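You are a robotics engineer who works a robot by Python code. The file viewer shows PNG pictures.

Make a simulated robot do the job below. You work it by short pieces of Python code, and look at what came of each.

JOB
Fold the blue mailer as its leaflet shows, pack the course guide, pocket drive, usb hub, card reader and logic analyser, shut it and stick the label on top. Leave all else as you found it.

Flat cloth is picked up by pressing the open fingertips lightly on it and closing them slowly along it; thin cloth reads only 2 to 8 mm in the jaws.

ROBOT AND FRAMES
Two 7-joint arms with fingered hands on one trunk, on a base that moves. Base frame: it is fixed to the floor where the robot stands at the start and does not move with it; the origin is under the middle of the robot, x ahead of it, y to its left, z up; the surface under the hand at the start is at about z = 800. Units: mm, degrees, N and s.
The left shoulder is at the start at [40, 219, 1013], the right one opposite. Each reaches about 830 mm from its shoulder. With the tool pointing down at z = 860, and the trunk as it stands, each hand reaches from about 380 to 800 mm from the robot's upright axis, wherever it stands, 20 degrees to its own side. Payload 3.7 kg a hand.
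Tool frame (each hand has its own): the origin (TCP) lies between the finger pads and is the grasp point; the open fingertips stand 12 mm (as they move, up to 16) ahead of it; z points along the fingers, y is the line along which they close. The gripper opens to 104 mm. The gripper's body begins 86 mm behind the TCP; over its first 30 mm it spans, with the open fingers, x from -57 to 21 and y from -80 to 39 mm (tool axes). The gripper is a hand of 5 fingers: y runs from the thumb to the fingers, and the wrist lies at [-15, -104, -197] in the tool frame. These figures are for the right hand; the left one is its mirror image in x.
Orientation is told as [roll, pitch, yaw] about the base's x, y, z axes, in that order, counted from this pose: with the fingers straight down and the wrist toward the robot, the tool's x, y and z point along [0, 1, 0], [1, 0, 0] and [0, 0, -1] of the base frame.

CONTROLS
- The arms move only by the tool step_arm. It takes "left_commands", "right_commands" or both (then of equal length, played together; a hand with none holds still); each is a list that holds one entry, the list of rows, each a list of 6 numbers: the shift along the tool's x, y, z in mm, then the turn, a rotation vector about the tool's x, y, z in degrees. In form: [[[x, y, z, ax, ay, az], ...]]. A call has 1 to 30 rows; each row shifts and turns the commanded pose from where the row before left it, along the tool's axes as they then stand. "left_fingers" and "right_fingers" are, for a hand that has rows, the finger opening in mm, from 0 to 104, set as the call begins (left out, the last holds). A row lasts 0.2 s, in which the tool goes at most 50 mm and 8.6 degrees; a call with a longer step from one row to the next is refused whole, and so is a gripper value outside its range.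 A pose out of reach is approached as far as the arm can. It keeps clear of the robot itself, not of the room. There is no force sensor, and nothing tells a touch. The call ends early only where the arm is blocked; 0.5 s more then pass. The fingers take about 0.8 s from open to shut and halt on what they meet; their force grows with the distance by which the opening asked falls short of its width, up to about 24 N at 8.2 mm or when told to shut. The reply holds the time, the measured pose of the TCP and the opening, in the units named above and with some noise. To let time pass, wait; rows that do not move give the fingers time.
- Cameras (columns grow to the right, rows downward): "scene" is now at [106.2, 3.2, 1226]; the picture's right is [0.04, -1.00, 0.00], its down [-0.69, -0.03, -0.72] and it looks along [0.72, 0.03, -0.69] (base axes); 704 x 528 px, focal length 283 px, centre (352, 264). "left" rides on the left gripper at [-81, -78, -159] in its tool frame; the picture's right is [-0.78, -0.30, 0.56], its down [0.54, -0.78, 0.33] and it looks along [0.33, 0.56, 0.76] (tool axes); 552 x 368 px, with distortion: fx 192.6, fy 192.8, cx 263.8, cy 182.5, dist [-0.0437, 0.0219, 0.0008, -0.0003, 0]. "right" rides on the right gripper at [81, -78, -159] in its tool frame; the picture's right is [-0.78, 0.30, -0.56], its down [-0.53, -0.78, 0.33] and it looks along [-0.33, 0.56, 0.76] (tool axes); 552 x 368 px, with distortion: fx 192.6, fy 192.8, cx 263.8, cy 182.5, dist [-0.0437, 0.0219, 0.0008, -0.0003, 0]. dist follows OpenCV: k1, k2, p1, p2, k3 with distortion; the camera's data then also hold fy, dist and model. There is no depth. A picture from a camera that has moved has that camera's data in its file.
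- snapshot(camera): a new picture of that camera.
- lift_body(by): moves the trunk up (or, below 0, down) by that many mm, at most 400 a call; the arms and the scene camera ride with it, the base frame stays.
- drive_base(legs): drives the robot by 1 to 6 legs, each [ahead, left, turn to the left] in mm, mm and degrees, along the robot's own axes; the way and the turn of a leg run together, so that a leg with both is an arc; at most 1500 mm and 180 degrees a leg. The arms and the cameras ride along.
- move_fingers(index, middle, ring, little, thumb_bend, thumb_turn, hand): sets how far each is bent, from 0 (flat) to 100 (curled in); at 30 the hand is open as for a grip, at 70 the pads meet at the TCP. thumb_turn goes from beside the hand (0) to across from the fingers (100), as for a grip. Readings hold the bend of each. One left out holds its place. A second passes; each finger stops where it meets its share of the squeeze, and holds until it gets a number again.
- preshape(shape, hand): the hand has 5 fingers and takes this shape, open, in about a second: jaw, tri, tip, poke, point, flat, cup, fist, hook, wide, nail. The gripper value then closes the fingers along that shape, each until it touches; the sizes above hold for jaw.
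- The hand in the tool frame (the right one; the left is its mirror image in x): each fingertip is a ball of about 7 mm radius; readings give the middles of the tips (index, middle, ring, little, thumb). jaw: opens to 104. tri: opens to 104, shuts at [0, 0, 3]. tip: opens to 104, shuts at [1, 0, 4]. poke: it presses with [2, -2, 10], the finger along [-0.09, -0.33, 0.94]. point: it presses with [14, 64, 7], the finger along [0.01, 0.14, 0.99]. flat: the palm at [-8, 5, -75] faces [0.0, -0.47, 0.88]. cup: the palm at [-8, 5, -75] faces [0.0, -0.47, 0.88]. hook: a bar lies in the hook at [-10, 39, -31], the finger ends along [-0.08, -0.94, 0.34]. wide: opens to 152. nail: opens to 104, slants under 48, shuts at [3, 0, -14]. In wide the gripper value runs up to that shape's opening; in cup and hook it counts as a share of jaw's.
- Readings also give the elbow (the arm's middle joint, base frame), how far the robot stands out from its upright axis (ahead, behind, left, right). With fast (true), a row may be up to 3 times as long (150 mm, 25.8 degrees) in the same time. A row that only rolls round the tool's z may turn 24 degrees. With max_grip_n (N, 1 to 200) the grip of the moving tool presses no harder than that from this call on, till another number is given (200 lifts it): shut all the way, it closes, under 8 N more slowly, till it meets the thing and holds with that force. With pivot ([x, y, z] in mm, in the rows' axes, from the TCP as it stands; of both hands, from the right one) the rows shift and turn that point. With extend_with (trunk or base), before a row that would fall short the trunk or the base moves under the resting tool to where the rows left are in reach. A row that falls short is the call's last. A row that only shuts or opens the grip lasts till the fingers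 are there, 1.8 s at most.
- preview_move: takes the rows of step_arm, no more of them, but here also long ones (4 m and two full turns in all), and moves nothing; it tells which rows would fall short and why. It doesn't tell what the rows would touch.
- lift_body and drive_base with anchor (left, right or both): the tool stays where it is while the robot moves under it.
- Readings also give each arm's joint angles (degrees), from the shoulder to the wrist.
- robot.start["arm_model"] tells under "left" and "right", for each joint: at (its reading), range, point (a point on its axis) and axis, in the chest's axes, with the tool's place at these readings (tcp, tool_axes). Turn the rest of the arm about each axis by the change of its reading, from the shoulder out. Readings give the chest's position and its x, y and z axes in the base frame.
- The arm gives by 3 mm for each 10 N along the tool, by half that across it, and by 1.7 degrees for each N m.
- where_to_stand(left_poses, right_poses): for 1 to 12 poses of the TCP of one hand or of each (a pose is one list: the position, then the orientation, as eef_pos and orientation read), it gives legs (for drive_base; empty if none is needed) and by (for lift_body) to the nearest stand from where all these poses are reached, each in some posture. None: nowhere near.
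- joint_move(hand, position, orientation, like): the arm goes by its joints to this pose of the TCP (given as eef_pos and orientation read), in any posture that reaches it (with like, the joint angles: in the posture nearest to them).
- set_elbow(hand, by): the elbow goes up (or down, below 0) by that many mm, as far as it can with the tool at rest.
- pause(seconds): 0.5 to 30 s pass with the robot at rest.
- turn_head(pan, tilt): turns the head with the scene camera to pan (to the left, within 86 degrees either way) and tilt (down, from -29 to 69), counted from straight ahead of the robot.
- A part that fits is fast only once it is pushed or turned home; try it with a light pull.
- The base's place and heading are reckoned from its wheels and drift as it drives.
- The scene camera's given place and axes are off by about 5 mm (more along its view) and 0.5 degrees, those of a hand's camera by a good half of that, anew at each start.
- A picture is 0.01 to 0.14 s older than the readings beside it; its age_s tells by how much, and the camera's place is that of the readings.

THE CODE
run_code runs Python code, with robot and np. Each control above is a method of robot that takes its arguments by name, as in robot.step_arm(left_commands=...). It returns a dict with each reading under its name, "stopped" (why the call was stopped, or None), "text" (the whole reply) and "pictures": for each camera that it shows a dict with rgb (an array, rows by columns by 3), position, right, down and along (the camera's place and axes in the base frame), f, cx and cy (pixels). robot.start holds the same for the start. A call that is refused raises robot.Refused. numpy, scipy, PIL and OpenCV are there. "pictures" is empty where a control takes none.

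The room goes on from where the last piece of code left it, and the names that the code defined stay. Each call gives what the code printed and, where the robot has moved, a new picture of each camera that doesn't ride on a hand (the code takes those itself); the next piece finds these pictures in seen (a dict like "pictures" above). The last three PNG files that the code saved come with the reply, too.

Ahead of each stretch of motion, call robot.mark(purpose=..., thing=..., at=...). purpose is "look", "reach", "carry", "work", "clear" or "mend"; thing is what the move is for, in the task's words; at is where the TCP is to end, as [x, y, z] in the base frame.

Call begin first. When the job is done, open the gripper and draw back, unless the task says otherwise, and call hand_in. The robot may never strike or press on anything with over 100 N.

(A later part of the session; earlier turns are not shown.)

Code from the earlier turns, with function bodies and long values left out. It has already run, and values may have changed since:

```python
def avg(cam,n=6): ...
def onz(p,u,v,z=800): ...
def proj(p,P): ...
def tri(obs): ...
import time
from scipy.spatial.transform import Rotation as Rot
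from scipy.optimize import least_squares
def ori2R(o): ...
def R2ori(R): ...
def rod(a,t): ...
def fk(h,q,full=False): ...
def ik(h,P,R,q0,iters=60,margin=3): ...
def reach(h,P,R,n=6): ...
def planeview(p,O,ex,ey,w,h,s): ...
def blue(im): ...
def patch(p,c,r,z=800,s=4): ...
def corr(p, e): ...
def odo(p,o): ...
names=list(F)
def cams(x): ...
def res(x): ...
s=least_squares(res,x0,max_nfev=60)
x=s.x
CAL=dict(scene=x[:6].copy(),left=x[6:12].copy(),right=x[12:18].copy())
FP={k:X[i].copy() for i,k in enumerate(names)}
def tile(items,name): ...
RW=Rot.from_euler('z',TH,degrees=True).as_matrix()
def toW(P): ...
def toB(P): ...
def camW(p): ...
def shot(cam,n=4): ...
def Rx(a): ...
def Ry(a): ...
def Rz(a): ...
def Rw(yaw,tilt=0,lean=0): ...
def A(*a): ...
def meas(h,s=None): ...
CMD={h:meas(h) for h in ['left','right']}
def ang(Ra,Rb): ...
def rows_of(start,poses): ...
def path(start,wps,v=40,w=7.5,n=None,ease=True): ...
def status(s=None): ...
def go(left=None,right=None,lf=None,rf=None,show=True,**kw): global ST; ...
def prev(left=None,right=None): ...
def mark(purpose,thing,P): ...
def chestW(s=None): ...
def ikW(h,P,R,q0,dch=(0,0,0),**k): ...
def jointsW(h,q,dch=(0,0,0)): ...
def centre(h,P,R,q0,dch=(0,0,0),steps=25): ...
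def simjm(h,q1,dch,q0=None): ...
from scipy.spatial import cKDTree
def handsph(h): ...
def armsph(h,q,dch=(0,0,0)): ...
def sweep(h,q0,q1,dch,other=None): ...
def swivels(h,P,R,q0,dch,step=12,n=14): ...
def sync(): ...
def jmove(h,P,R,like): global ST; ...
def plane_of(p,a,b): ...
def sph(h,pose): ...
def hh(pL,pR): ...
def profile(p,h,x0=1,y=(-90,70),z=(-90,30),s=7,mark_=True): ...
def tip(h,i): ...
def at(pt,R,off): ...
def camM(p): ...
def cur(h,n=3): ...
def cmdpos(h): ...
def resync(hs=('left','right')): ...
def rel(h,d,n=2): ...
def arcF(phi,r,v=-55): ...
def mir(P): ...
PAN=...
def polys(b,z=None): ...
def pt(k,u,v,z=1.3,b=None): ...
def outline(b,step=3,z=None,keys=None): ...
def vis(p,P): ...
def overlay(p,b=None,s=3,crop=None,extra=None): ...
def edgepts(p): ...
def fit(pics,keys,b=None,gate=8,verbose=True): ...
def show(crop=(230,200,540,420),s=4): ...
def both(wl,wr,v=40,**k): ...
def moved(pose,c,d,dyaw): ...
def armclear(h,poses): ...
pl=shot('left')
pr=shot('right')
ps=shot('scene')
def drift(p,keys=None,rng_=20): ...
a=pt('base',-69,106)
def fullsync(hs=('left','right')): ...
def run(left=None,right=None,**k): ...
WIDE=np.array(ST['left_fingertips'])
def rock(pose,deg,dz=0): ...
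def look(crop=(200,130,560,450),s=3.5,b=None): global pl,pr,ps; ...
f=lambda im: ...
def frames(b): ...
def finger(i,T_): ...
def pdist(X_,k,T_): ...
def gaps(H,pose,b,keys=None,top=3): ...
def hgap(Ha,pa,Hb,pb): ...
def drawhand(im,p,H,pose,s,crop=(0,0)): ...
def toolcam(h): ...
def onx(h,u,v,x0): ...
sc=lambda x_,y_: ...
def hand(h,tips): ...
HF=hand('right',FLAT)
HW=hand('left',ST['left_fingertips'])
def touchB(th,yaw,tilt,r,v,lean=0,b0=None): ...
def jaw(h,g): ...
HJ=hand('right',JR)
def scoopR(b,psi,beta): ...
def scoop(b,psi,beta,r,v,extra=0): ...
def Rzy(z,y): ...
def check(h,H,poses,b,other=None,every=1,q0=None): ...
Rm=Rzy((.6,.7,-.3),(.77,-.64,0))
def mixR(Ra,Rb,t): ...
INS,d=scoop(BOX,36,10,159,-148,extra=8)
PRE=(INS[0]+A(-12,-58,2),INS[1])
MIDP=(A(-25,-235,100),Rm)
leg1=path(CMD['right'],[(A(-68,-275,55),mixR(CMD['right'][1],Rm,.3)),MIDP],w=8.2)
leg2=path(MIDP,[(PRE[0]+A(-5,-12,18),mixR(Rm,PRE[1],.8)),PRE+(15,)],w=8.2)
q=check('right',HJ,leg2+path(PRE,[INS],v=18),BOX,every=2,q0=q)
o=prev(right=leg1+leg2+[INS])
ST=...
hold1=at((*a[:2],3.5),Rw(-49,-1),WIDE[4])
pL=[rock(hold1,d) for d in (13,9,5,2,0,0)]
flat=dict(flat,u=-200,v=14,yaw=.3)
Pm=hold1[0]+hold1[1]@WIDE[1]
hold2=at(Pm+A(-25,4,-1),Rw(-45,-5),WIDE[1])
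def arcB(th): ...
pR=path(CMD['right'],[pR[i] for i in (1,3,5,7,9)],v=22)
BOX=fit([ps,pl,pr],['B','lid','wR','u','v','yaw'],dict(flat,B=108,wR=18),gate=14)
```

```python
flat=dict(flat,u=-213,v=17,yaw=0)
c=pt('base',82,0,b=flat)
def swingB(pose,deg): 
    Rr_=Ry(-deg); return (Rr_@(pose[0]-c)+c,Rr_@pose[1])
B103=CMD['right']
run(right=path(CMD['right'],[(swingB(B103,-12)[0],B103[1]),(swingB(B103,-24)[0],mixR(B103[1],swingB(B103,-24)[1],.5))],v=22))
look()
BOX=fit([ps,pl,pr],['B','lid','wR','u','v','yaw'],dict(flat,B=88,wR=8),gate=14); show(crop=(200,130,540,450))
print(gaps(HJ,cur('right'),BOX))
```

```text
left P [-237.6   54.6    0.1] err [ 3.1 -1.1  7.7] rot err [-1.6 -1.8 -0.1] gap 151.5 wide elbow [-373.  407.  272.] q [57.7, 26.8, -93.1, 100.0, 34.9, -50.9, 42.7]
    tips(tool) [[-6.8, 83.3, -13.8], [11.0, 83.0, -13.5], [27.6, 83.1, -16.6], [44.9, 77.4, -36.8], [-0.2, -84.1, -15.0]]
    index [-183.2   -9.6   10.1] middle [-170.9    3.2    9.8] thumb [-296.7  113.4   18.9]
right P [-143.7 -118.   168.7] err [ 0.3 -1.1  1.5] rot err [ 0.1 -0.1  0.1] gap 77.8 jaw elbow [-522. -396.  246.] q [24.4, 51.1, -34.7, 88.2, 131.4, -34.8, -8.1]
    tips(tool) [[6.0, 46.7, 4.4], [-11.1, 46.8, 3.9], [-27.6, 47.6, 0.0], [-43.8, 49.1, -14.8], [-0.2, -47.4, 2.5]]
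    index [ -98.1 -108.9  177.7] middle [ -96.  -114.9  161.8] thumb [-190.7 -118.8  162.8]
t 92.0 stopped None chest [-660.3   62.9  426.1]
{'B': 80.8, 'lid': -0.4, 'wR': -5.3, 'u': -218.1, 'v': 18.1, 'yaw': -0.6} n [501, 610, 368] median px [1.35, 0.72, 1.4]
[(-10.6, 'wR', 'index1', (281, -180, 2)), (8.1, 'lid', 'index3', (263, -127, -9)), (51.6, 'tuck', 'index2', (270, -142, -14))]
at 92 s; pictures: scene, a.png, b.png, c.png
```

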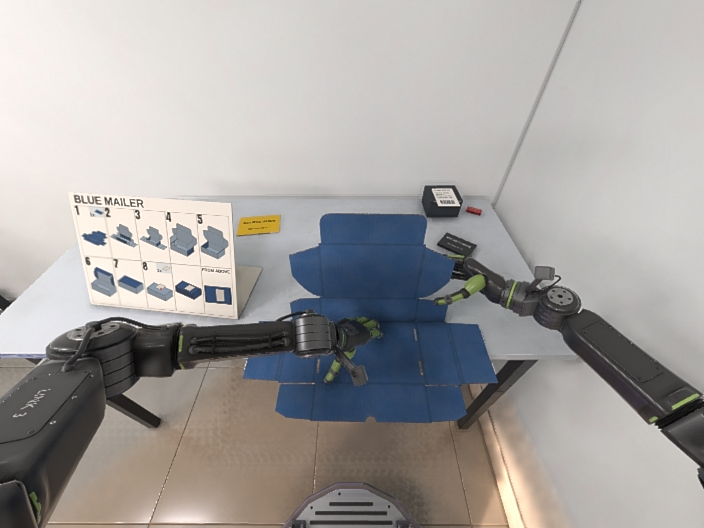

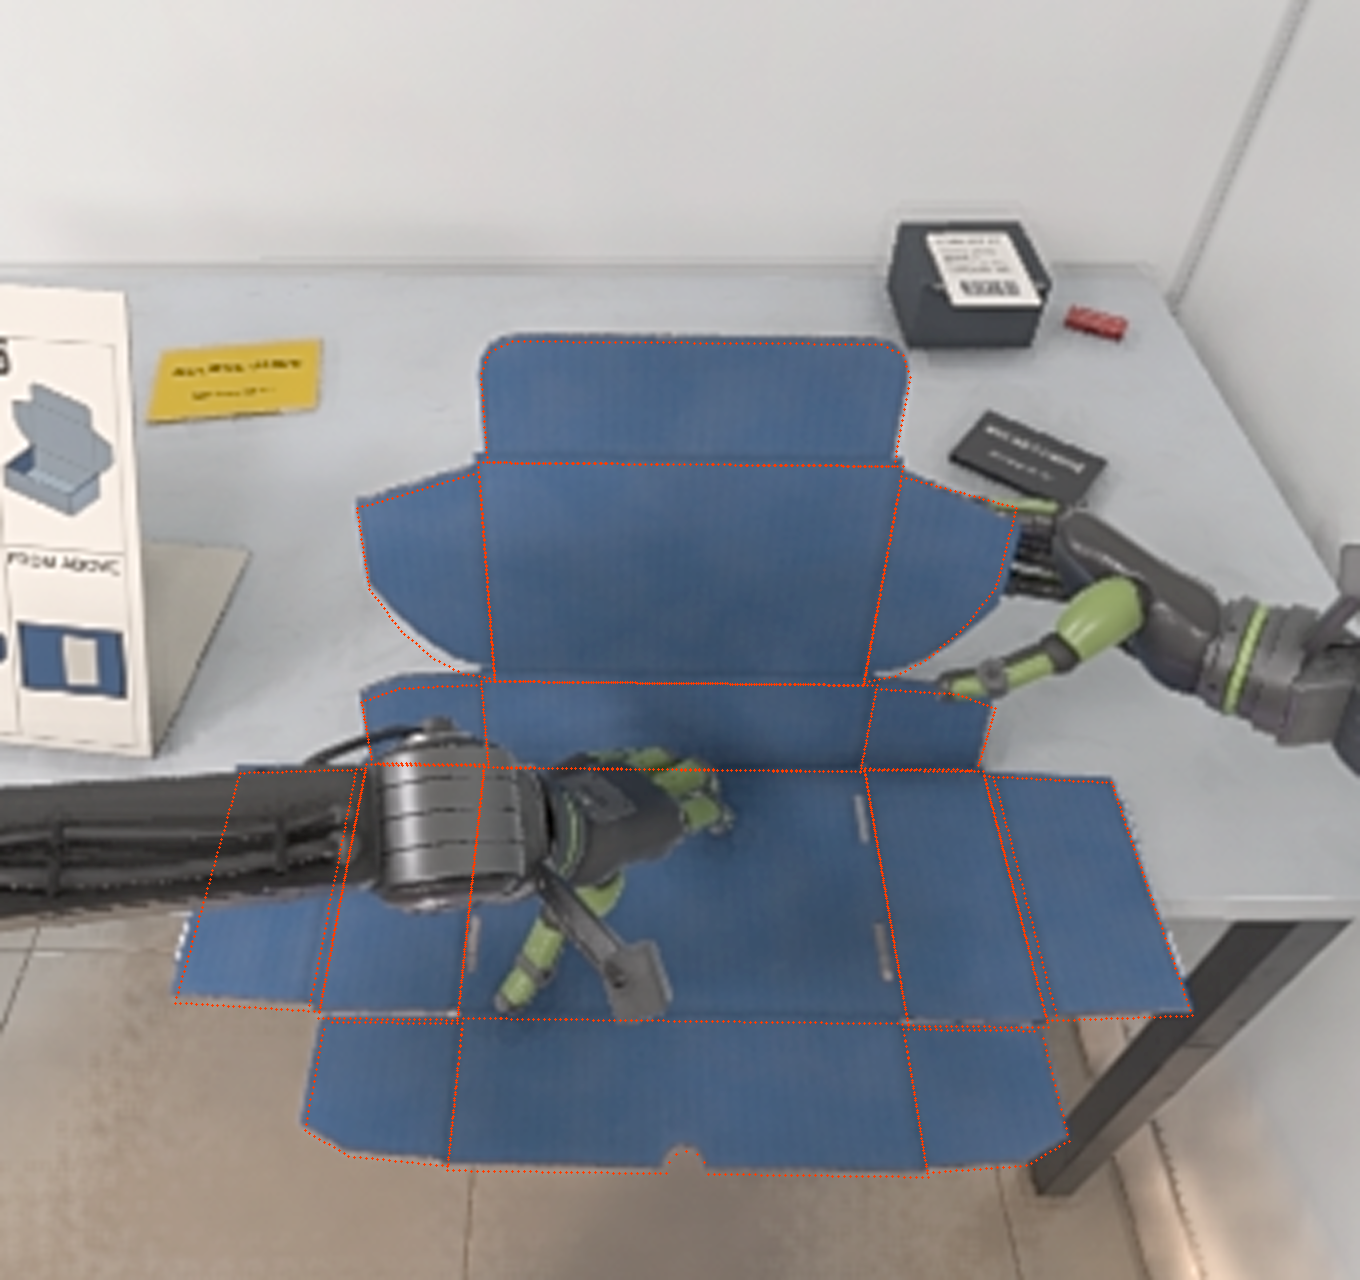

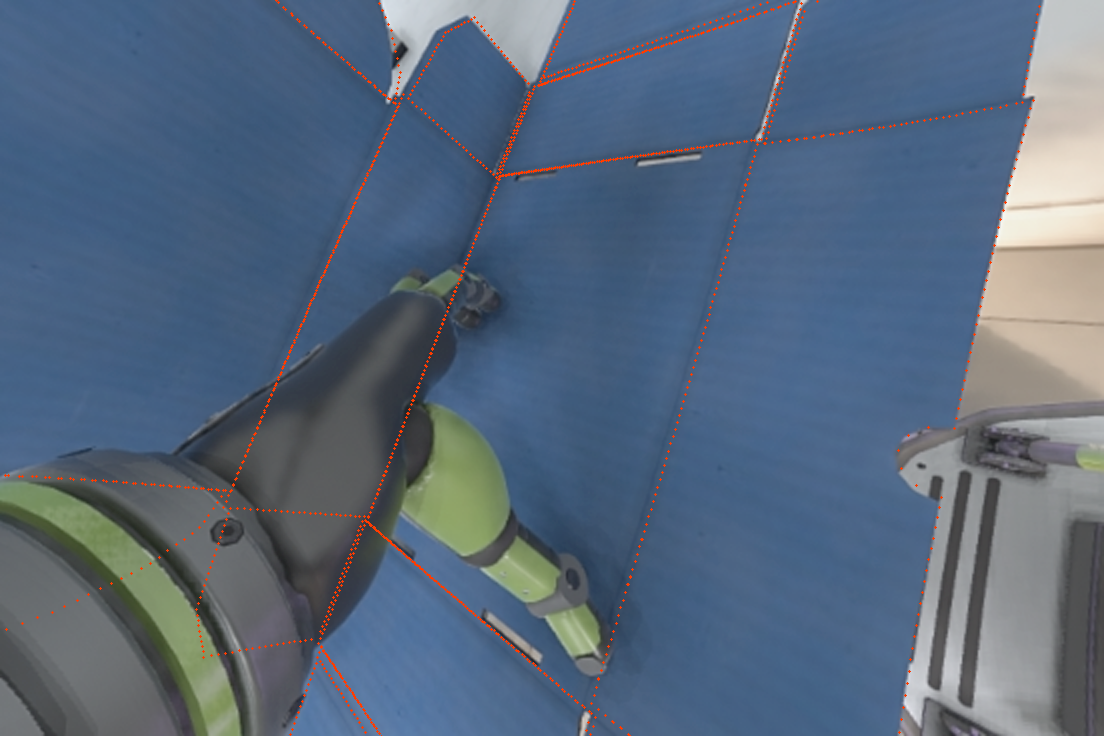

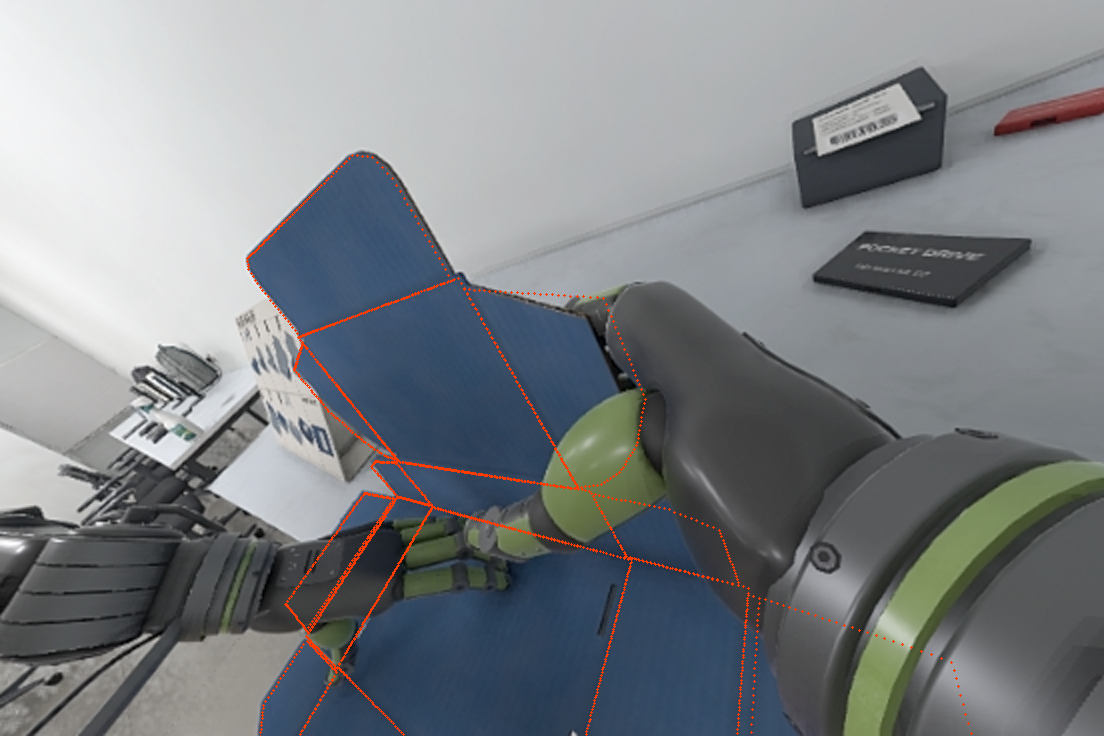

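```python
def res2(x):
    r_=res(x); X_=x[69:].reshape(-1,3); r_[-1]=(X_[:,2].mean()-800.8)/.4
    return np.r_[r_,(X_[:,2]-X_[:,2].mean())/.6]
s2=least_squares(res2,s.x if hasattr(s,'x') else x,max_nfev=30); x2=s2.x
print(x2[:18].reshape(3,6),x[:18].reshape(3,6),s2.cost)
X2=x2[69:].reshape(-1,3); FP2={k:X2[i] for i,k in enumerate(names)}
cen=np.mean([FP2[k] for k in ['sLf','sLn','sRf','sRn']],0); print(cen, np.mean([FP[k] for k in ['sLf','sLn','sRf','sRn']],0))
for k in ['Lfar','Rfar','notch','wL','wR','lL','lR','cBL','cBR','cFL','cFR']: print(k,((FP2[k]-cen)@RW).round(1),toW(FP[k]).round(1))
CAL_old=dict(CAL); CAL=dict(scene=x2[:6].copy(),left=x2[6:12].copy(),right=x2[12:18].copy())
ps=shot('scene'); pl=shot('left'); pr=shot('right')
for p in (ps,pl,pr): fit([p],['u','v','yaw','B','wR'],dict(flat,B=80,wR=10,u=-216),gate=6)
BOX=fit([ps,pl,pr],['B','lid','wR','u','v','yaw'],dict(flat,B=80,wR=10,u=-216),gate=6); print(gaps(HJ,cur('right'),BOX))
```

```text
[[ 2.35 -2.7   5.58 -0.45  0.05 -0.07]
 [-1.86  0.55  2.71 -0.13 -0.05  0.  ]
 [ 0.31  2.72  5.18 -0.02 -0.01 -0.04]] [[ 2.4  -3.36  4.35 -0.44  0.06 -0.07]
 [-1.98  0.73  0.01 -0.12 -0.07  0.01]
 [ 0.71  3.33  2.93  0.05 -0.04 -0.05]] 53.760000943345176
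[354.37  38.61 800.83] [352.36  38.33 803.96]
Lfar [ 75.3 287.    0.2] [ 73.8 284.8   3.8]
Rfar [  75.3 -287.     0.1] [  74.  -286.2    3.3]
notch [-150.3   -1.9    0.1] [-150.6   -2.4    3.3]
wL [290.  183.3  -0. ] [289.1 182.1   2.2]
wR [ 288.4 -184.2    0.3] [ 285.3 -183.6    4.2]
lL [318.9 114.9  -0.2] [318.5 113.8   1.6]
lR [ 320.3 -114.7    0.1] [ 317.3 -114.7    3.7]
cBL [ 83.2 122.7  -0. ] [ 82.  121.6   2.9]
cBR [  84.4 -123.9   -0. ] [  83.3 -124.1    2.9]
cFL [-84.8 123.3  -0.1] [-85.3 122.2   2.9]
cFR [ -84.4 -124.4   -0. ] [ -84.9 -124.7    2.9]
{'u': -211.5, 'v': 19.8, 'yaw': -1.1, 'B': 80.9, 'wR': 7.0} n [545] median px [0.42]
{'u': -216.3, 'v': 14.4, 'yaw': -0.5, 'B': 74.3, 'wR': 9.6} n [655] median px [0.58]
{'u': -214.0, 'v': 23.9, 'yaw': -1.0, 'B': 80.9, 'wR': 7.1} n [368] median px [0.43]
{'B': 78.5, 'lid': 2.9, 'wR': 2.0, 'u': -216.3, 'v': 17.9, 'yaw': -0.5} n [542, 617, 398] median px [0.79, 0.69, 0.8]
[(-8.2, 'wR', 'index1', (282, -186, 1)), (6.3, 'lid', 'index3', (263, -127, -5)), (51.2, 'tuck', 'index2', (269, -142, -11))]
at 92 s; pictures: none, as the robot has not moved
```

```python
COV=np.linalg.inv(s2.jac.T@s2.jac)[:18,:18]; LP=np.linalg.cholesky(np.linalg.inv(COV+np.diag(np.tile([.5,.5,.5,.01,.01,.01],3)))).T; X18=x2[:18].copy()
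CI=dict(scene=0,left=1,right=2)
def rawshot(cam,n=4): p=camW(avg(cam,n)); p['cam']=cam; p['E']=edgepts(p); return p
def segs(b,z=1.3):
    P=polys(b,z); return np.vstack([P[k] for k in PAN]),np.vstack([np.roll(P[k],-1,0) for k in PAN])
def icp(sets,cal=False,gates=(12,6,3,2),verbose=True,sig=None):
    """sets: list of (raw pictures, box, free keys)"""
    x18=np.r_[CAL['scene'],CAL['left'],CAL['right']]; x0=np.r_[x18 if cal else [],[b[k] for _,b,ks in sets for k in ks]]; xv=x0.copy(); nc=18 if cal else 0
    def unpack(xv):
        c=xv[:18] if cal else x18; i=nc; out=[]
        for pics,b,ks in sets:
            out.append(([corr(p,c[6*CI[p['cam']]:6*CI[p['cam']]+6]) for p in pics],{**b,**dict(zip(ks,map(float,xv[i:i+len(ks)])))})); i+=len(ks)
        return out
    for g in gates:
      for rep in range(2):
        M=[]
        for pics,b in unpack(xv):
            a_,b_=segs(b); n=np.maximum(1,(np.linalg.norm(b_-a_,axis=1)/1.).astype(int)); si=np.repeat(np.arange(len(n)),n); tt=np.concatenate([(np.arange(k)+.5)/k for k in n])
            O=a_[si]+(b_-a_)[si]*tt[:,None]; m=[]
            for p in pics:
                ok=np.nonzero(vis(p,O))[0]
                if len(ok)==0 or len(p['E'])==0: m.append(None); continue
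                d,j=cKDTree(proj(p,O[ok])).query(p['E']); k=d<g; j=ok[j[k]]
                t_=proj(p,O[j]+(b_-a_)[si[j]]*1e-3)-proj(p,O[j]); t_/=np.linalg.norm(t_,axis=1)[:,None]+1e-12
                m.append((p['E'][k],si[j],tt[j],np.c_[-t_[:,1],t_[:,0]]))
            M.append(m)
        def rs(xv,split=False):
            out=[]
            for (pics,b),m in zip(unpack(xv),M):
                a_,b_=segs(b)
                for p,mm in zip(pics,m):
                    if mm is None: continue
                    e,si,tt,nn=mm; out.append(((proj(p,a_[si]+(b_-a_)[si]*tt[:,None])-e)*nn).sum(1))
            if split: return out
            r_=np.concatenate(out)/(g/4); r_=np.sign(r_)*np.sqrt(np.log1p(r_*r_))*.3
            return np.r_[r_,LP@(xv[:18]-X18) if cal else [],(xv[nc:]-x0[nc:])/25]
        o=least_squares(rs,xv,max_nfev=6); xv=o.x
    U=unpack(xv)
    if verbose:
        sd_=np.sqrt(np.diag(np.linalg.inv(o.jac.T@o.jac)))[nc:]; i=0
        for (_,b),(_,_,ks) in zip(U,sets): print(' '.join('%s %.1f(%.1f)'%(k,b[k],sd_[i+j]) for j,k in enumerate(ks))); i+=len(ks)
        print('  n,px',[(len(r_),round(float(np.median(abs(r_))),2)) for r_ in rs(xv,True) if len(r_)])
    return ([b for _,b in U],xv[:18]) if cal else U[0][1]
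SETS=[]
def grab():
    global raw,ps,pl,pr
    raw=[rawshot(c) for c in ('scene','left','right')]; ps,pl,pr=[corr(p,CAL[p['cam']]) for p in raw]; return raw
t=time.time(); grab()
ks=['u','v','yaw','B','lid','wR','tuck','F','dz','pitch']
b0=dict(flat,B=80,wR=8,u=-214,v=18,dz=0.,pitch=0.)
bs,c18=icp([(raw,b0,ks[:8])],cal=True); print(c18.reshape(3,6),time.time()-t)
for h in ('left','right'):
    for nm_,c in (('BA',CAL[h]),('new',c18[6*CI[h]:6*CI[h]+6])):
        p=corr(raw[CI[h]],c); Pn,Rn=cur(h); print(h,nm_,proj(p,np.array(ST[h+'_fingertips'])[[0,4]]@Rn.T+Pn).round(1).tolist())
tile([(dict(rgb=f(pl['rgb'])),(220,130,320,345),5),(dict(rgb=f(pr['rgb'])),(220,130,320,345),5)],'a.png')
```

```text
u -217.5(1.0) v 18.2(1.0) yaw -0.5(0.1) B 76.4(0.6) lid 5.8(0.8) wR 10.5(1.6) tuck -0.8(0.9) F 1.5(0.9)
  n,px [(528, 0.19), (647, 0.19), (401, 0.28)]
[[ 2.69 -0.64  6.86 -0.53  0.07 -0.19]
 [-0.5   2.95  2.15 -0.27 -0.05 -0.04]
 [-0.83  3.78  4.65 -0.09  0.22 -0.25]] 21.93825626373291
left BA [[243.8, 149.5], [293.3, 319.5]]
left new [[242.7, 147.0], [291.1, 314.9]]
right BA [[267.5, 177.4], [242.5, 265.5]]
right new [[267.8, 176.3], [242.9, 263.7]]
at 92 s; pictures: a.png
```

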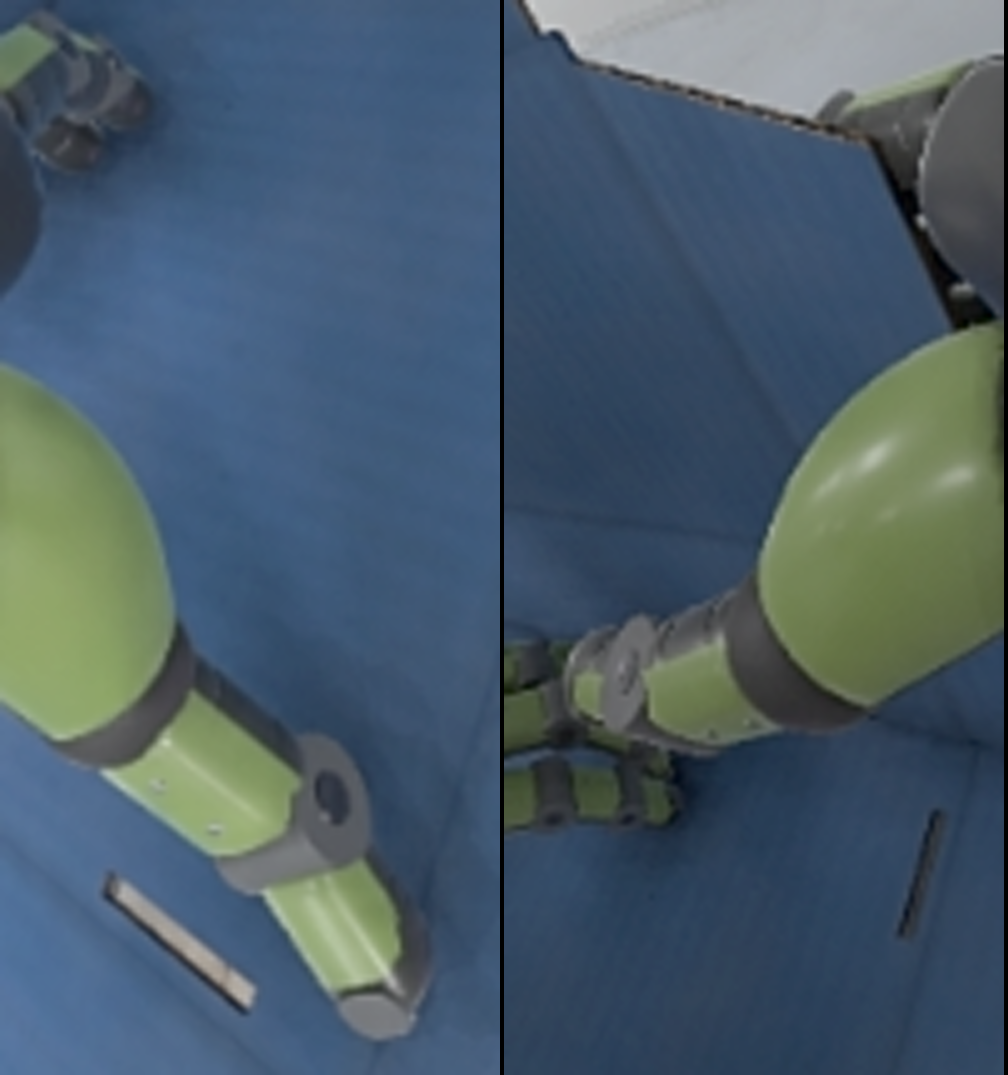

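```python
BOX=icp([(raw,b0,ks[:8])]); SETS.append((raw,dict(BOX)))
B80=CMD['right']
run(right=path(CMD['right'],[(swingB(B80,-18)[0],mixR(B80[1],swingB(B80,-18)[1],.7))],v=22))
grab(); BOX=icp([(raw,dict(BOX,B=68),ks[:8])],gates=(20,12,6,3,2)); show(crop=(200,130,540,450))
print(gaps(HJ,cur('right'),BOX))
```

```text
u -215.0(0.1) v 16.7(0.2) yaw -0.5(0.0) B 78.7(0.5) lid 2.9(0.8) wR 3.1(1.3) tuck 0.3(0.9) F 6.4(0.7)
  n,px [(513, 0.88), (630, 0.47), (374, 0.42)]
Traceback (most recent call last):
  File "code69", line 4, in <module>
    run(right=path(CMD['right'],[(swingB(B80,-18)[0],mixR(B80[1],swingB(B80,-18)[1],.7))],v=22))
                                  ~~~~~~^^^^^^^^^
  File "code66", line 5, in swingB
    Rr_=Ry(-deg); return (Rr_@(pose[0]-c)+c,Rr_@pose[1])
                               ~~~~~~~^~
ValueError: operands could not be broadcast together with shapes (3,) (6,)
at 92 s; pictures: none, as the robot has not moved
```

```python
def swingB(pose,deg): 
    cc=pt('base',82,0); Rr_=Ry(-deg); return (Rr_@(pose[0]-cc)+cc,Rr_@pose[1])
run(right=path(CMD['right'],[(swingB(B80,-18)[0],mixR(B80[1],swingB(B80,-18)[1],.7))],v=22))
grab(); BOX=icp([(raw,dict(BOX,B=68,F=0),['u','v','yaw','B','lid','wR'])],gates=(20,12,6,3,2)); show(crop=(200,130,540,450))
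print(gaps(HJ,cur('right'),BOX))
```

```text
left P [-238.6   54.2   -0.9] err [ 2.2 -1.5  6.7] rot err [-1.6 -1.7  0.1] gap 151.6 wide elbow [-373.  408.  272.] q [57.7, 26.8, -93.1, 100.1, 34.9, -51.0, 42.7]
    tips(tool) [[-6.8, 83.3, -13.8], [11.4, 84.1, -13.4], [27.6, 83.1, -16.6], [44.9, 77.4, -36.8], [-0.2, -84.1, -15.0]]
    index [-183.9   -9.8    8.9] middle [-170.6    2.6    8.5] thumb [-297.8  112.8   18. ]
right P [ -90.3 -116.3  163.3] err [1.3 0.6 0.9] rot err [-0.3 -0.2  0.3] gap 80.1 jaw elbow [-461. -378.  264.] q [41.5, 46.5, -47.4, 73.1, 127.5, -42.1, 6.3]
    tips(tool) [[6.0, 46.7, 4.4], [-11.1, 46.8, 3.9], [-27.6, 47.6, 0.0], [-43.8, 49.1, -14.8], [-0.2, -47.4, 2.5]]
    index [ -43.9 -107.   162.2] middle [ -45.2 -113.1  146.2] thumb [-137.5 -117.3  167.8]
t 93.3 stopped None chest [-660.5   62.1  427.3]
u -215.3(0.0) v 18.1(0.3) yaw -0.7(0.0) B 63.3(0.4) lid 1.6(0.6) wR 0.2(1.7)
  n,px [(541, 0.6), (608, 0.41), (352, 0.74)]
[(-10.1, 'wR', 'index1', (287, -183, 0)), (6.1, 'lid', 'index3', (268, -124, -9)), (45.6, 'tuck', 'index2', (275, -139, -14))]
at 93 s; pictures: scene, a.png, b.png, c.png
```

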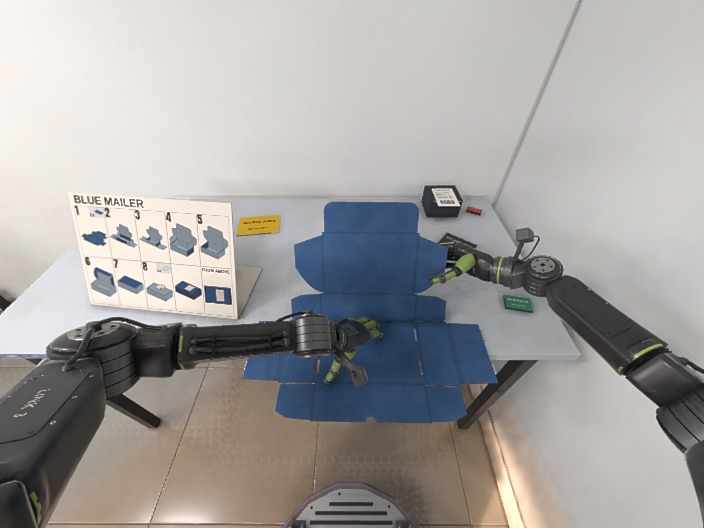

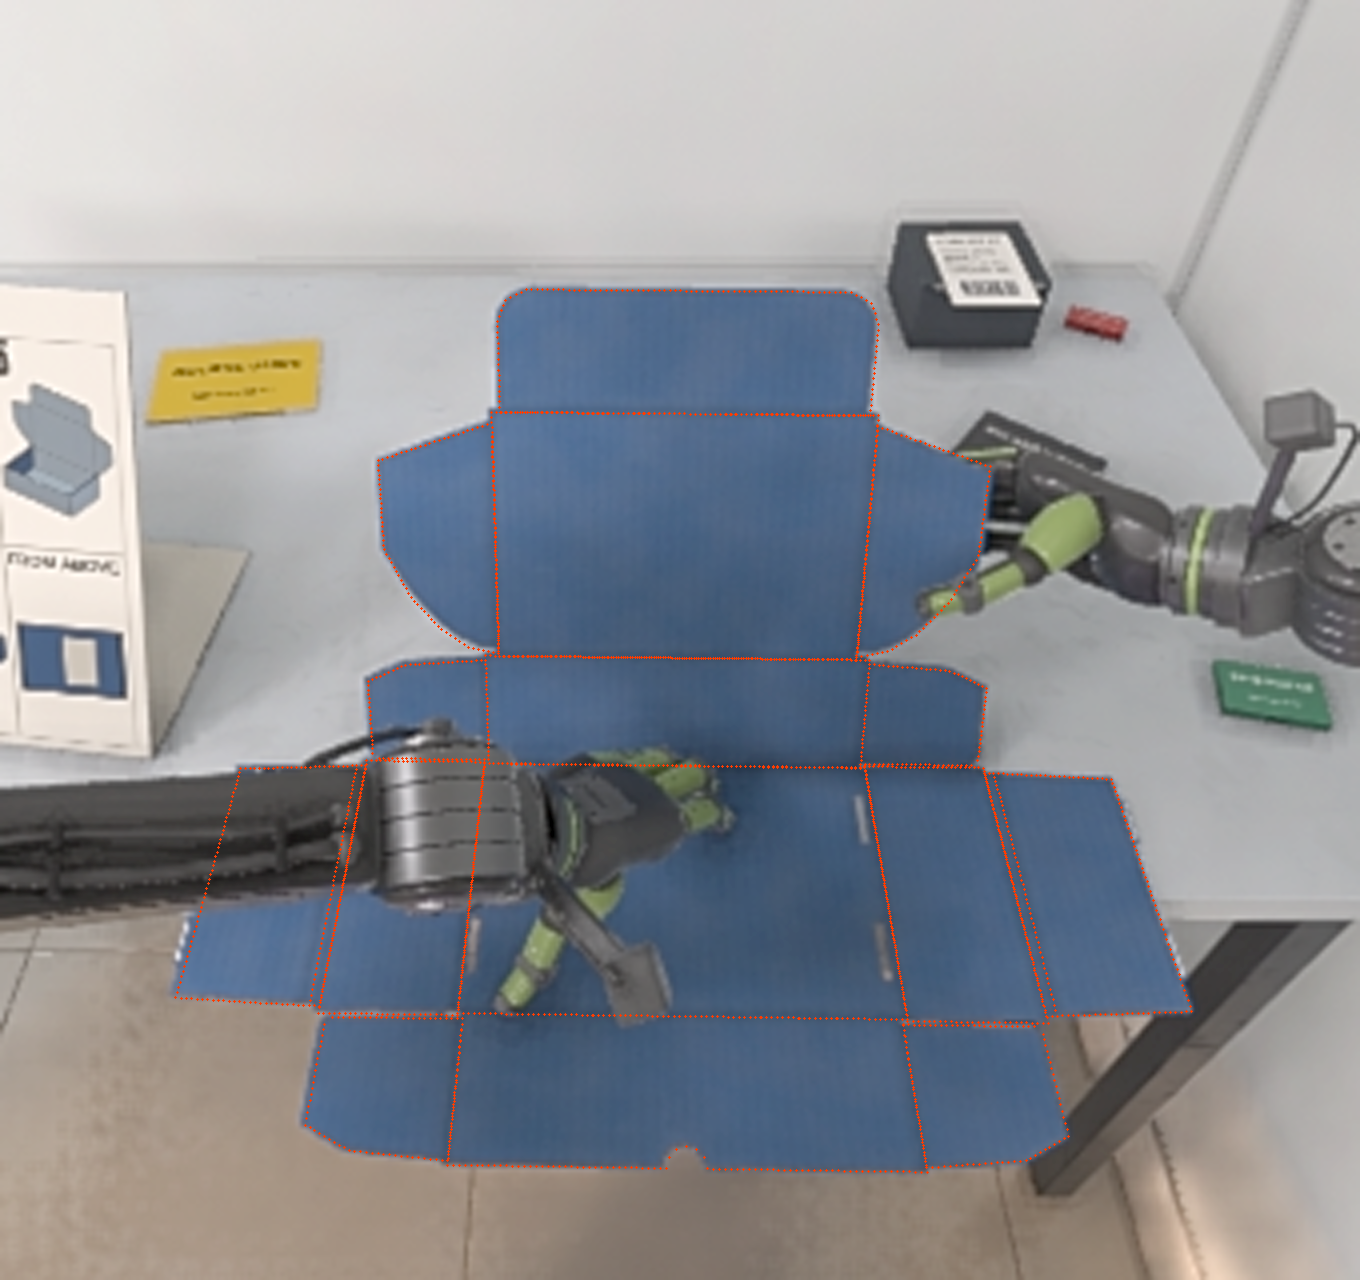

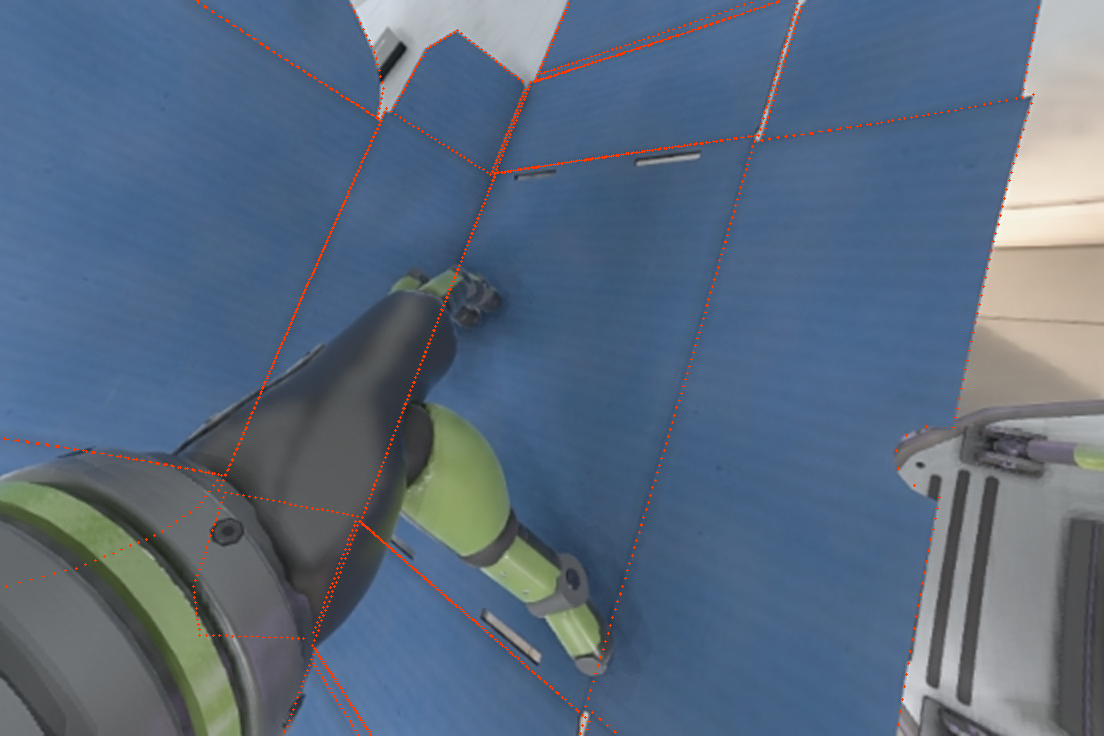

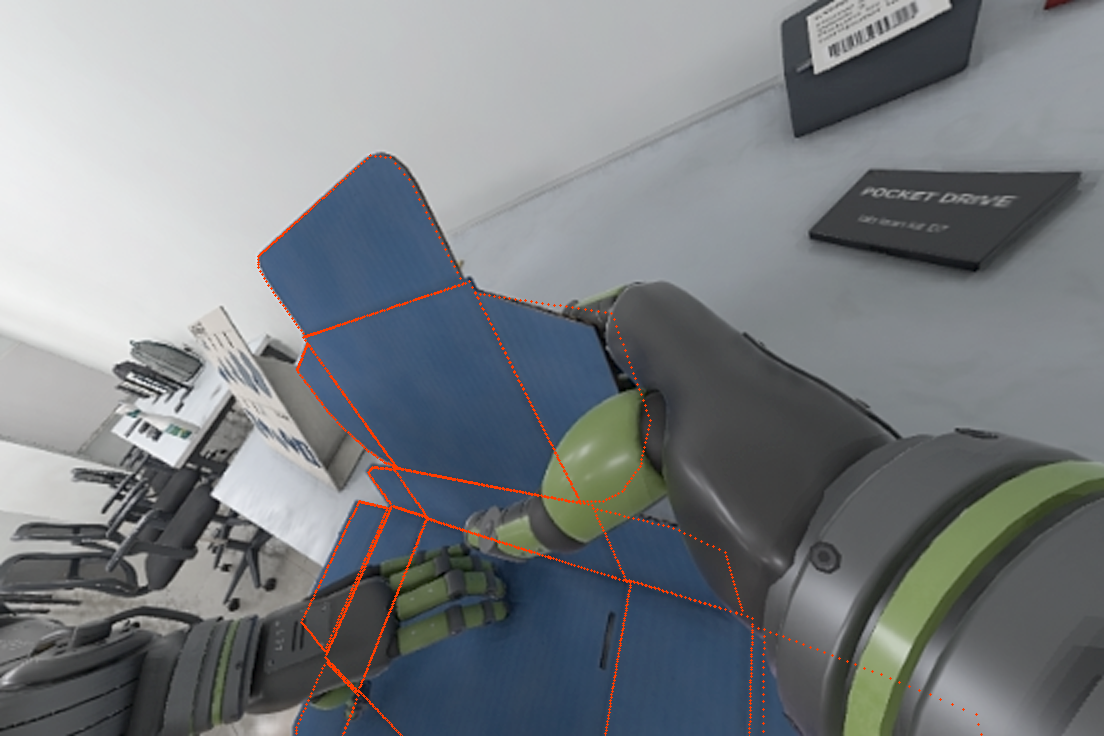

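```python
B63=CMD['right']
run(right=path(CMD['right'],[(swingB(B63,-9)[0],mixR(B63[1],swingB(B63,-9)[1],.7))],v=16),show=False)
grab(); BOX=icp([(raw,dict(BOX,B=60,wR=10),['u','v','yaw','B','lid','wR'])],gates=(12,6,3,2)); show(crop=(200,130,540,450))
print(gaps(HJ,cur('right'),BOX))
```

```text
u -215.3(0.0) v 18.3(0.3) yaw -0.7(0.0) B 55.5(0.4) lid 0.4(0.5) wR -1.3(1.6)
  n,px [(541, 0.46), (630, 0.31), (338, 0.39)]
[(-10.1, 'wR', 'index1', (287, -183, 2)), (6.7, 'lid', 'index3', (269, -125, -10)), (45.0, 'tuck', 'index2', (276, -139, -14))]
at 94 s; pictures: scene, a.png, b.png, c.png
```

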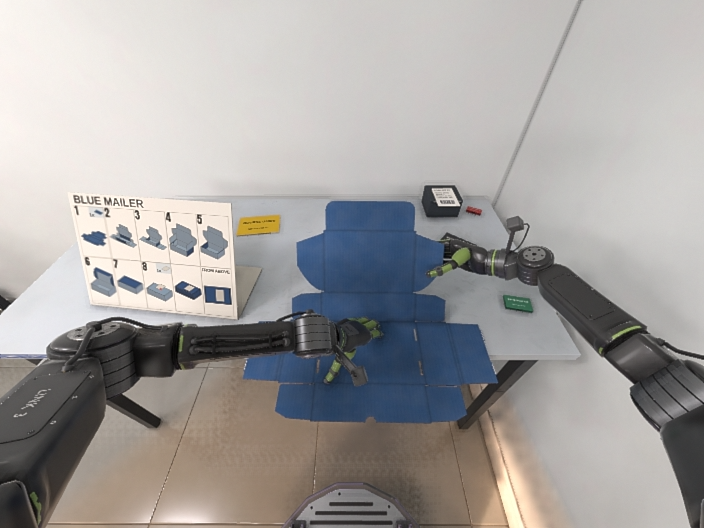

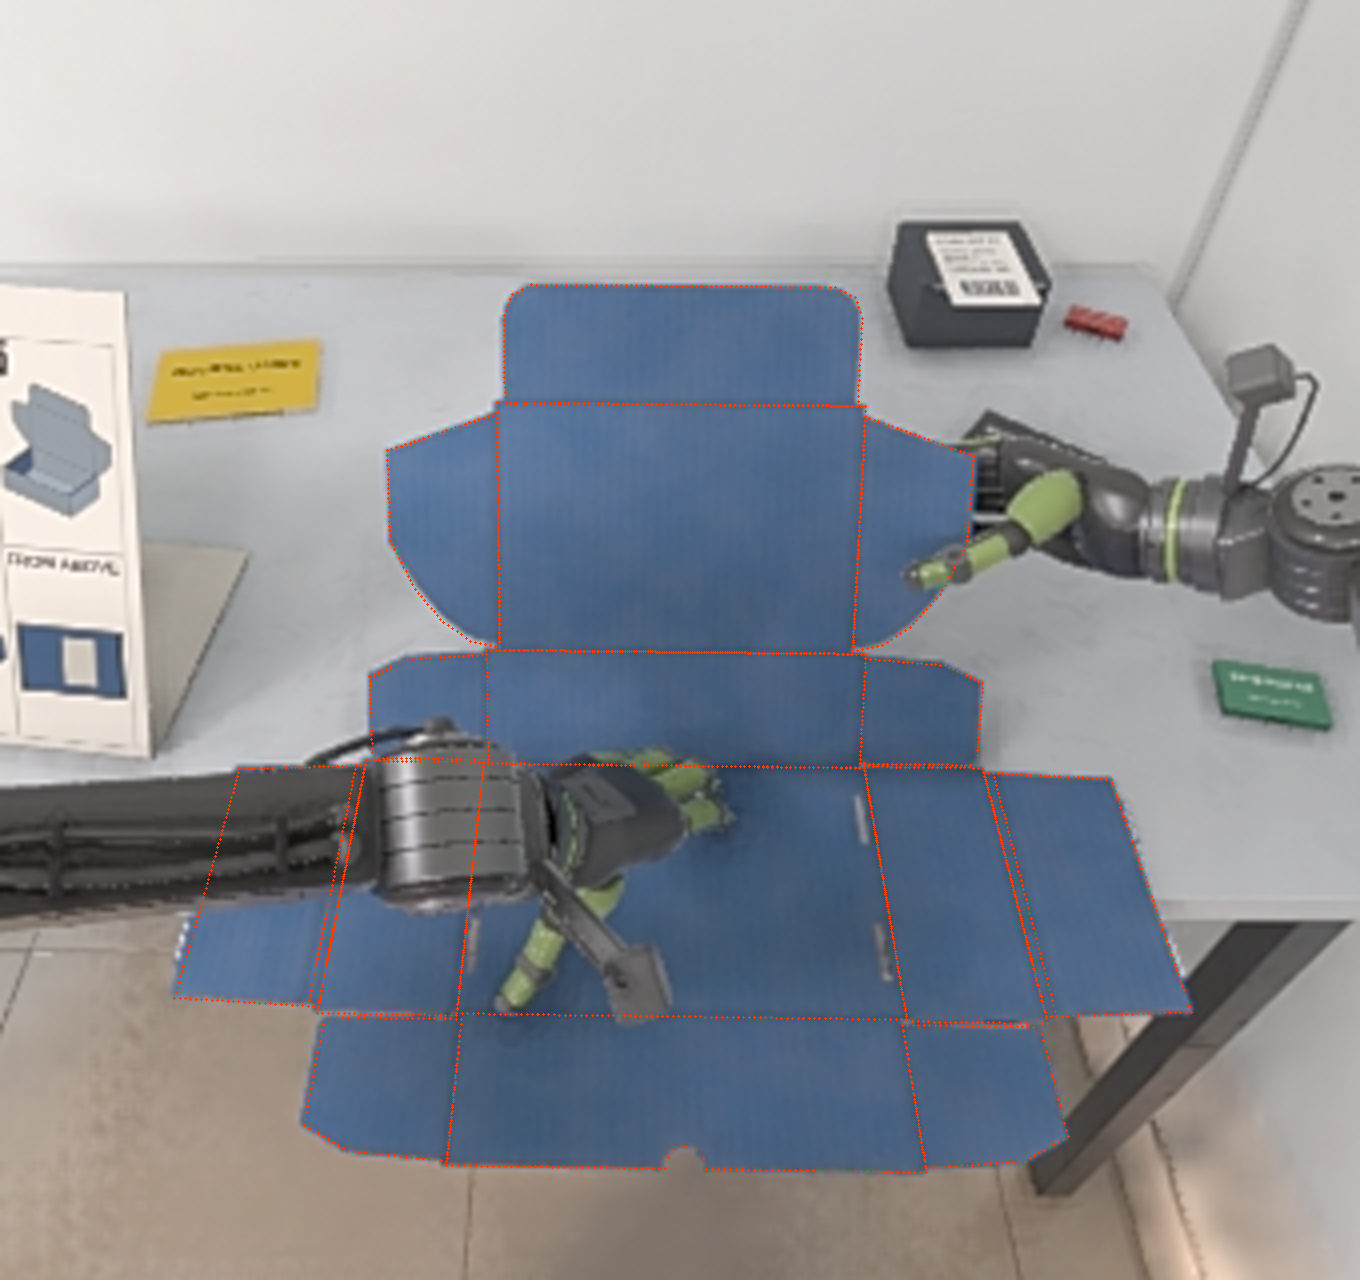

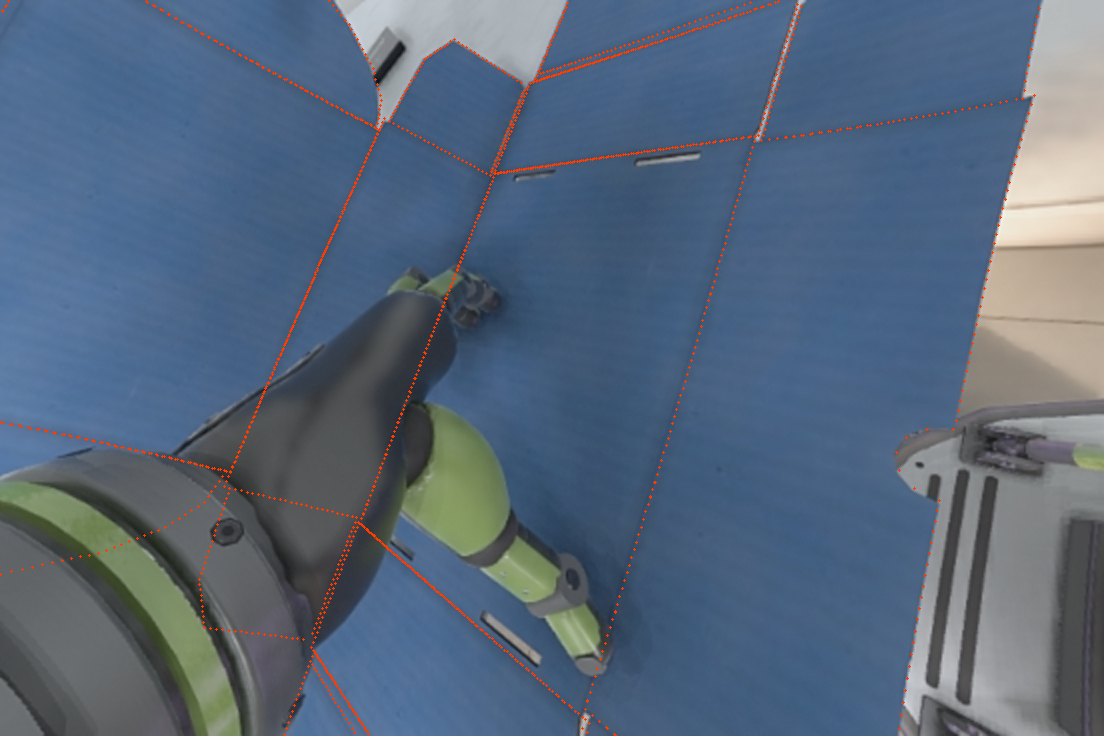

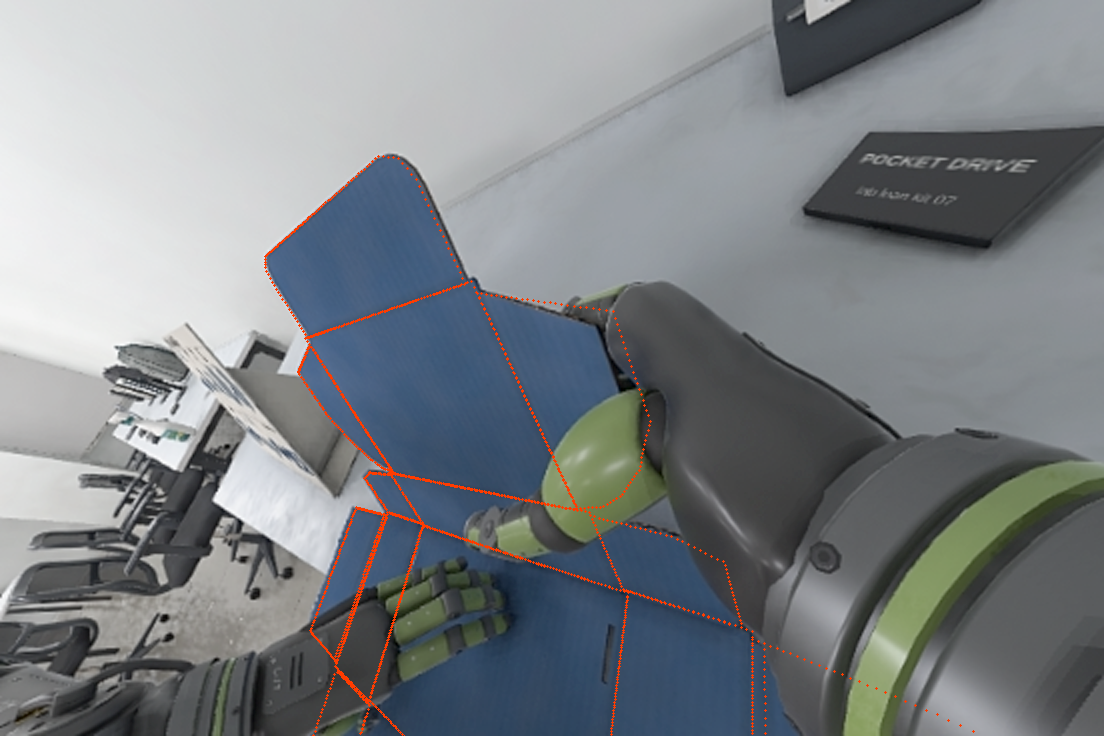

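```python
JR=jaw('right',104); HJ=hand('right',JR)
tgt=dict(BOX,u=-180,v=18,yaw=0,lid=3,wR=10,F=0)
def touch(H,R,key,P,b,keys,tipv,d0=40,extra=0):
    for d in np.arange(d0,-25,-.5):
        po=at(pt(key,P[0],P[1],-d,b),R,tipv)
        if [g for g in gaps(H,po,b,keys,9) if g[1]!='table'][0][0]<=extra: break
    return po,d
q=np.array(ST['right_joint angles']); SW=[]
for th,psi,beta,rr,vv in [(55,12,6,160,-135),(70,3,0,150,-125),(85,-8,-10,132,-112),(100,-14,-24,115,-100),(115,-16,-38,106,-95),(130,-14,-54,102,-92),(145,-10,-70,100,-90),(160,-5,-83,100,-90),(173,0,-92,100,-90)]:
    bb=dict(tgt,B=th); R=scoopR(bb,psi,beta); po,d=touch(HJ,R,'lid',(82+rr,vv),bb,['lid','B','wR','eBR'],JR[1]); q,e=ikW('right',*po,q); SW.append((th,po))
    print(th,d,gaps(HJ,po,bb,top=3),q.round(),round(e),'wrist',(po[0]+R@A(-15,-104,-197)).round())
print([round(ang(SW[i][1][1],SW[i+1][1][1])) for i in range(len(SW)-1)])
HW=hand('left',WIDE)
for yaw,tilt,uu,vv in [(-20,-4,0,50),(-35,-4,0,50),(-60,-4,-5,60),(-75,-4,-10,70)]:
    po=at((*pt('base',uu,vv,b=tgt)[:2],8),Rw(yaw,tilt),WIDE[1])
    print(yaw,[(th,gaps(HW,po,dict(tgt,B=th),['B','lid','wL','eBL','tuck'],2)[1][:3]) for th in (120,128,135)],ikW('left',*po,ST['left_joint angles'])[0].round(),hgap(HW,po,HJ,SW[5][1]))
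```

```text
55 11.0 [(-0.1, 'wR', 'index1', (249, -187, -9)), (15.8, 'lid', 'middle3', (242, -135, -11)), (36.1, 'eBR', 'little1', (198, -184, 10))] [ 39.  43. -48.  70. 136. -30.  35.] 0 wrist [-177. -295.  188.]
70 14.5 [(-0.0, 'wR', 'index1', (246, -188, -9)), (10.8, 'lid', 'middle3', (232, -125, -15)), (33.5, 'eBR', 'little1', (197, -182, 0))] [ 31.  41. -38.  71. 138. -40.  12.] 0 wrist [-195. -308.  171.]
85 11.5 [(-0.1, 'wR', 'index1', (243, -186, -10)), (4.3, 'lid', 'middle3', (214, -112, -12)), (24.8, 'eBR', 'little3', (186, -139, -12))] [ 29.  41. -34.  70. 135. -52.  -7.] 0 wrist [-201. -319.  162.]
100 7.0 [(-0.2, 'lid', 'middle3', (197, -100, -7)), (2.9, 'wR', 'palm', (238, -194, -15)), (11.9, 'B', 'little3', (172, -129, -14))] [ 31.  39. -35.  64. 132. -65. -23.] 0 wrist [-190. -325.  154.]
115 40.0 [(-0.6, 'wR', 'thumb2', (230, -192, 8)), (32.8, 'lid', 'middle3', (188, -95, -40)), (37.7, 'B', 'ring3', (175, -102, -43))] [ 42.  34. -38.  51. 126. -79. -37.] 0 wrist [-143. -327.  171.]
130 7.0 [(-0.2, 'lid', 'middle3', (184, -92, -7)), (6.0, 'B', 'ring3', (169, -98, -10)), (9.0, 'wR', 'thumb2', (226, -203, 0))] [ 42.  35. -41.  54. 120. -84. -50.] 0 wrist [-148. -318.  169.]
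145 7.0 [(-0.2, 'lid', 'middle3', (182, -90, -7)), (5.0, 'B', 'ring3', (166, -93, -11)), (15.6, 'wR', 'ring3', (165, -92, -7))] [ 45.  35. -46.  57. 111. -86. -59.] 0 wrist [-135. -291.  194.]
160 7.0 [(-0.2, 'lid', 'middle3', (182, -90, -7)), (4.9, 'B', 'ring3', (166, -91, -11)), (16.9, 'wR', 'middle3', (182, -89, -3))] [ 45.  38. -50.  68. 101. -81. -64.] 0 wrist [-149. -258.  216.]
173 7.0 [(-0.2, 'lid', 'middle3', (182, -90, -7)), (4.7, 'B', 'ring3', (166, -89, -11)), (10.8, 'base', 'middle3', (-17, -90, 21))] [ 44.  41. -54.  80.  91. -74. -66.] 0 wrist [-178. -228.  224.]
[19, 21, 19, 18, 19, 20, 19, 16]
-20 [(120, (34.5, 'lid', 'middle1')), (128, (5.6, 'tuck', 'wrist')), (135, (-4.1, 'lid', 'wrist'))] [ 50.  29. -88. 109.  20. -70.  68.] (122, 'index1', 'index3')
-35 [(120, (28.4, 'B', 'little2')), (128, (8.9, 'tuck', 'wrist')), (135, (-12.5, 'lid', 'wrist'))] [ 55.  35. -91. 108.  29. -56.  52.] (127, 'index1', 'index3')
-60 [(120, (4.9, 'wL', 'wrist')), (128, (2.8, 'table', 'middle3')), (135, (-7.9, 'lid', 'little1'))] [  67.   40. -102.  101.   59.  -35.   12.] (142, 'middle1', 'index3')
-75 [(120, (2.8, 'table', 'middle3')), (128, (-0.9, 'lid', 'little1')), (135, (-10.4, 'lid', 'little1'))] [  74.   39. -110.   93.   91.  -30.  -27.] (152, 'middle2', 'index3')
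at 94 s; pictures: none, as the robot has not moved
```

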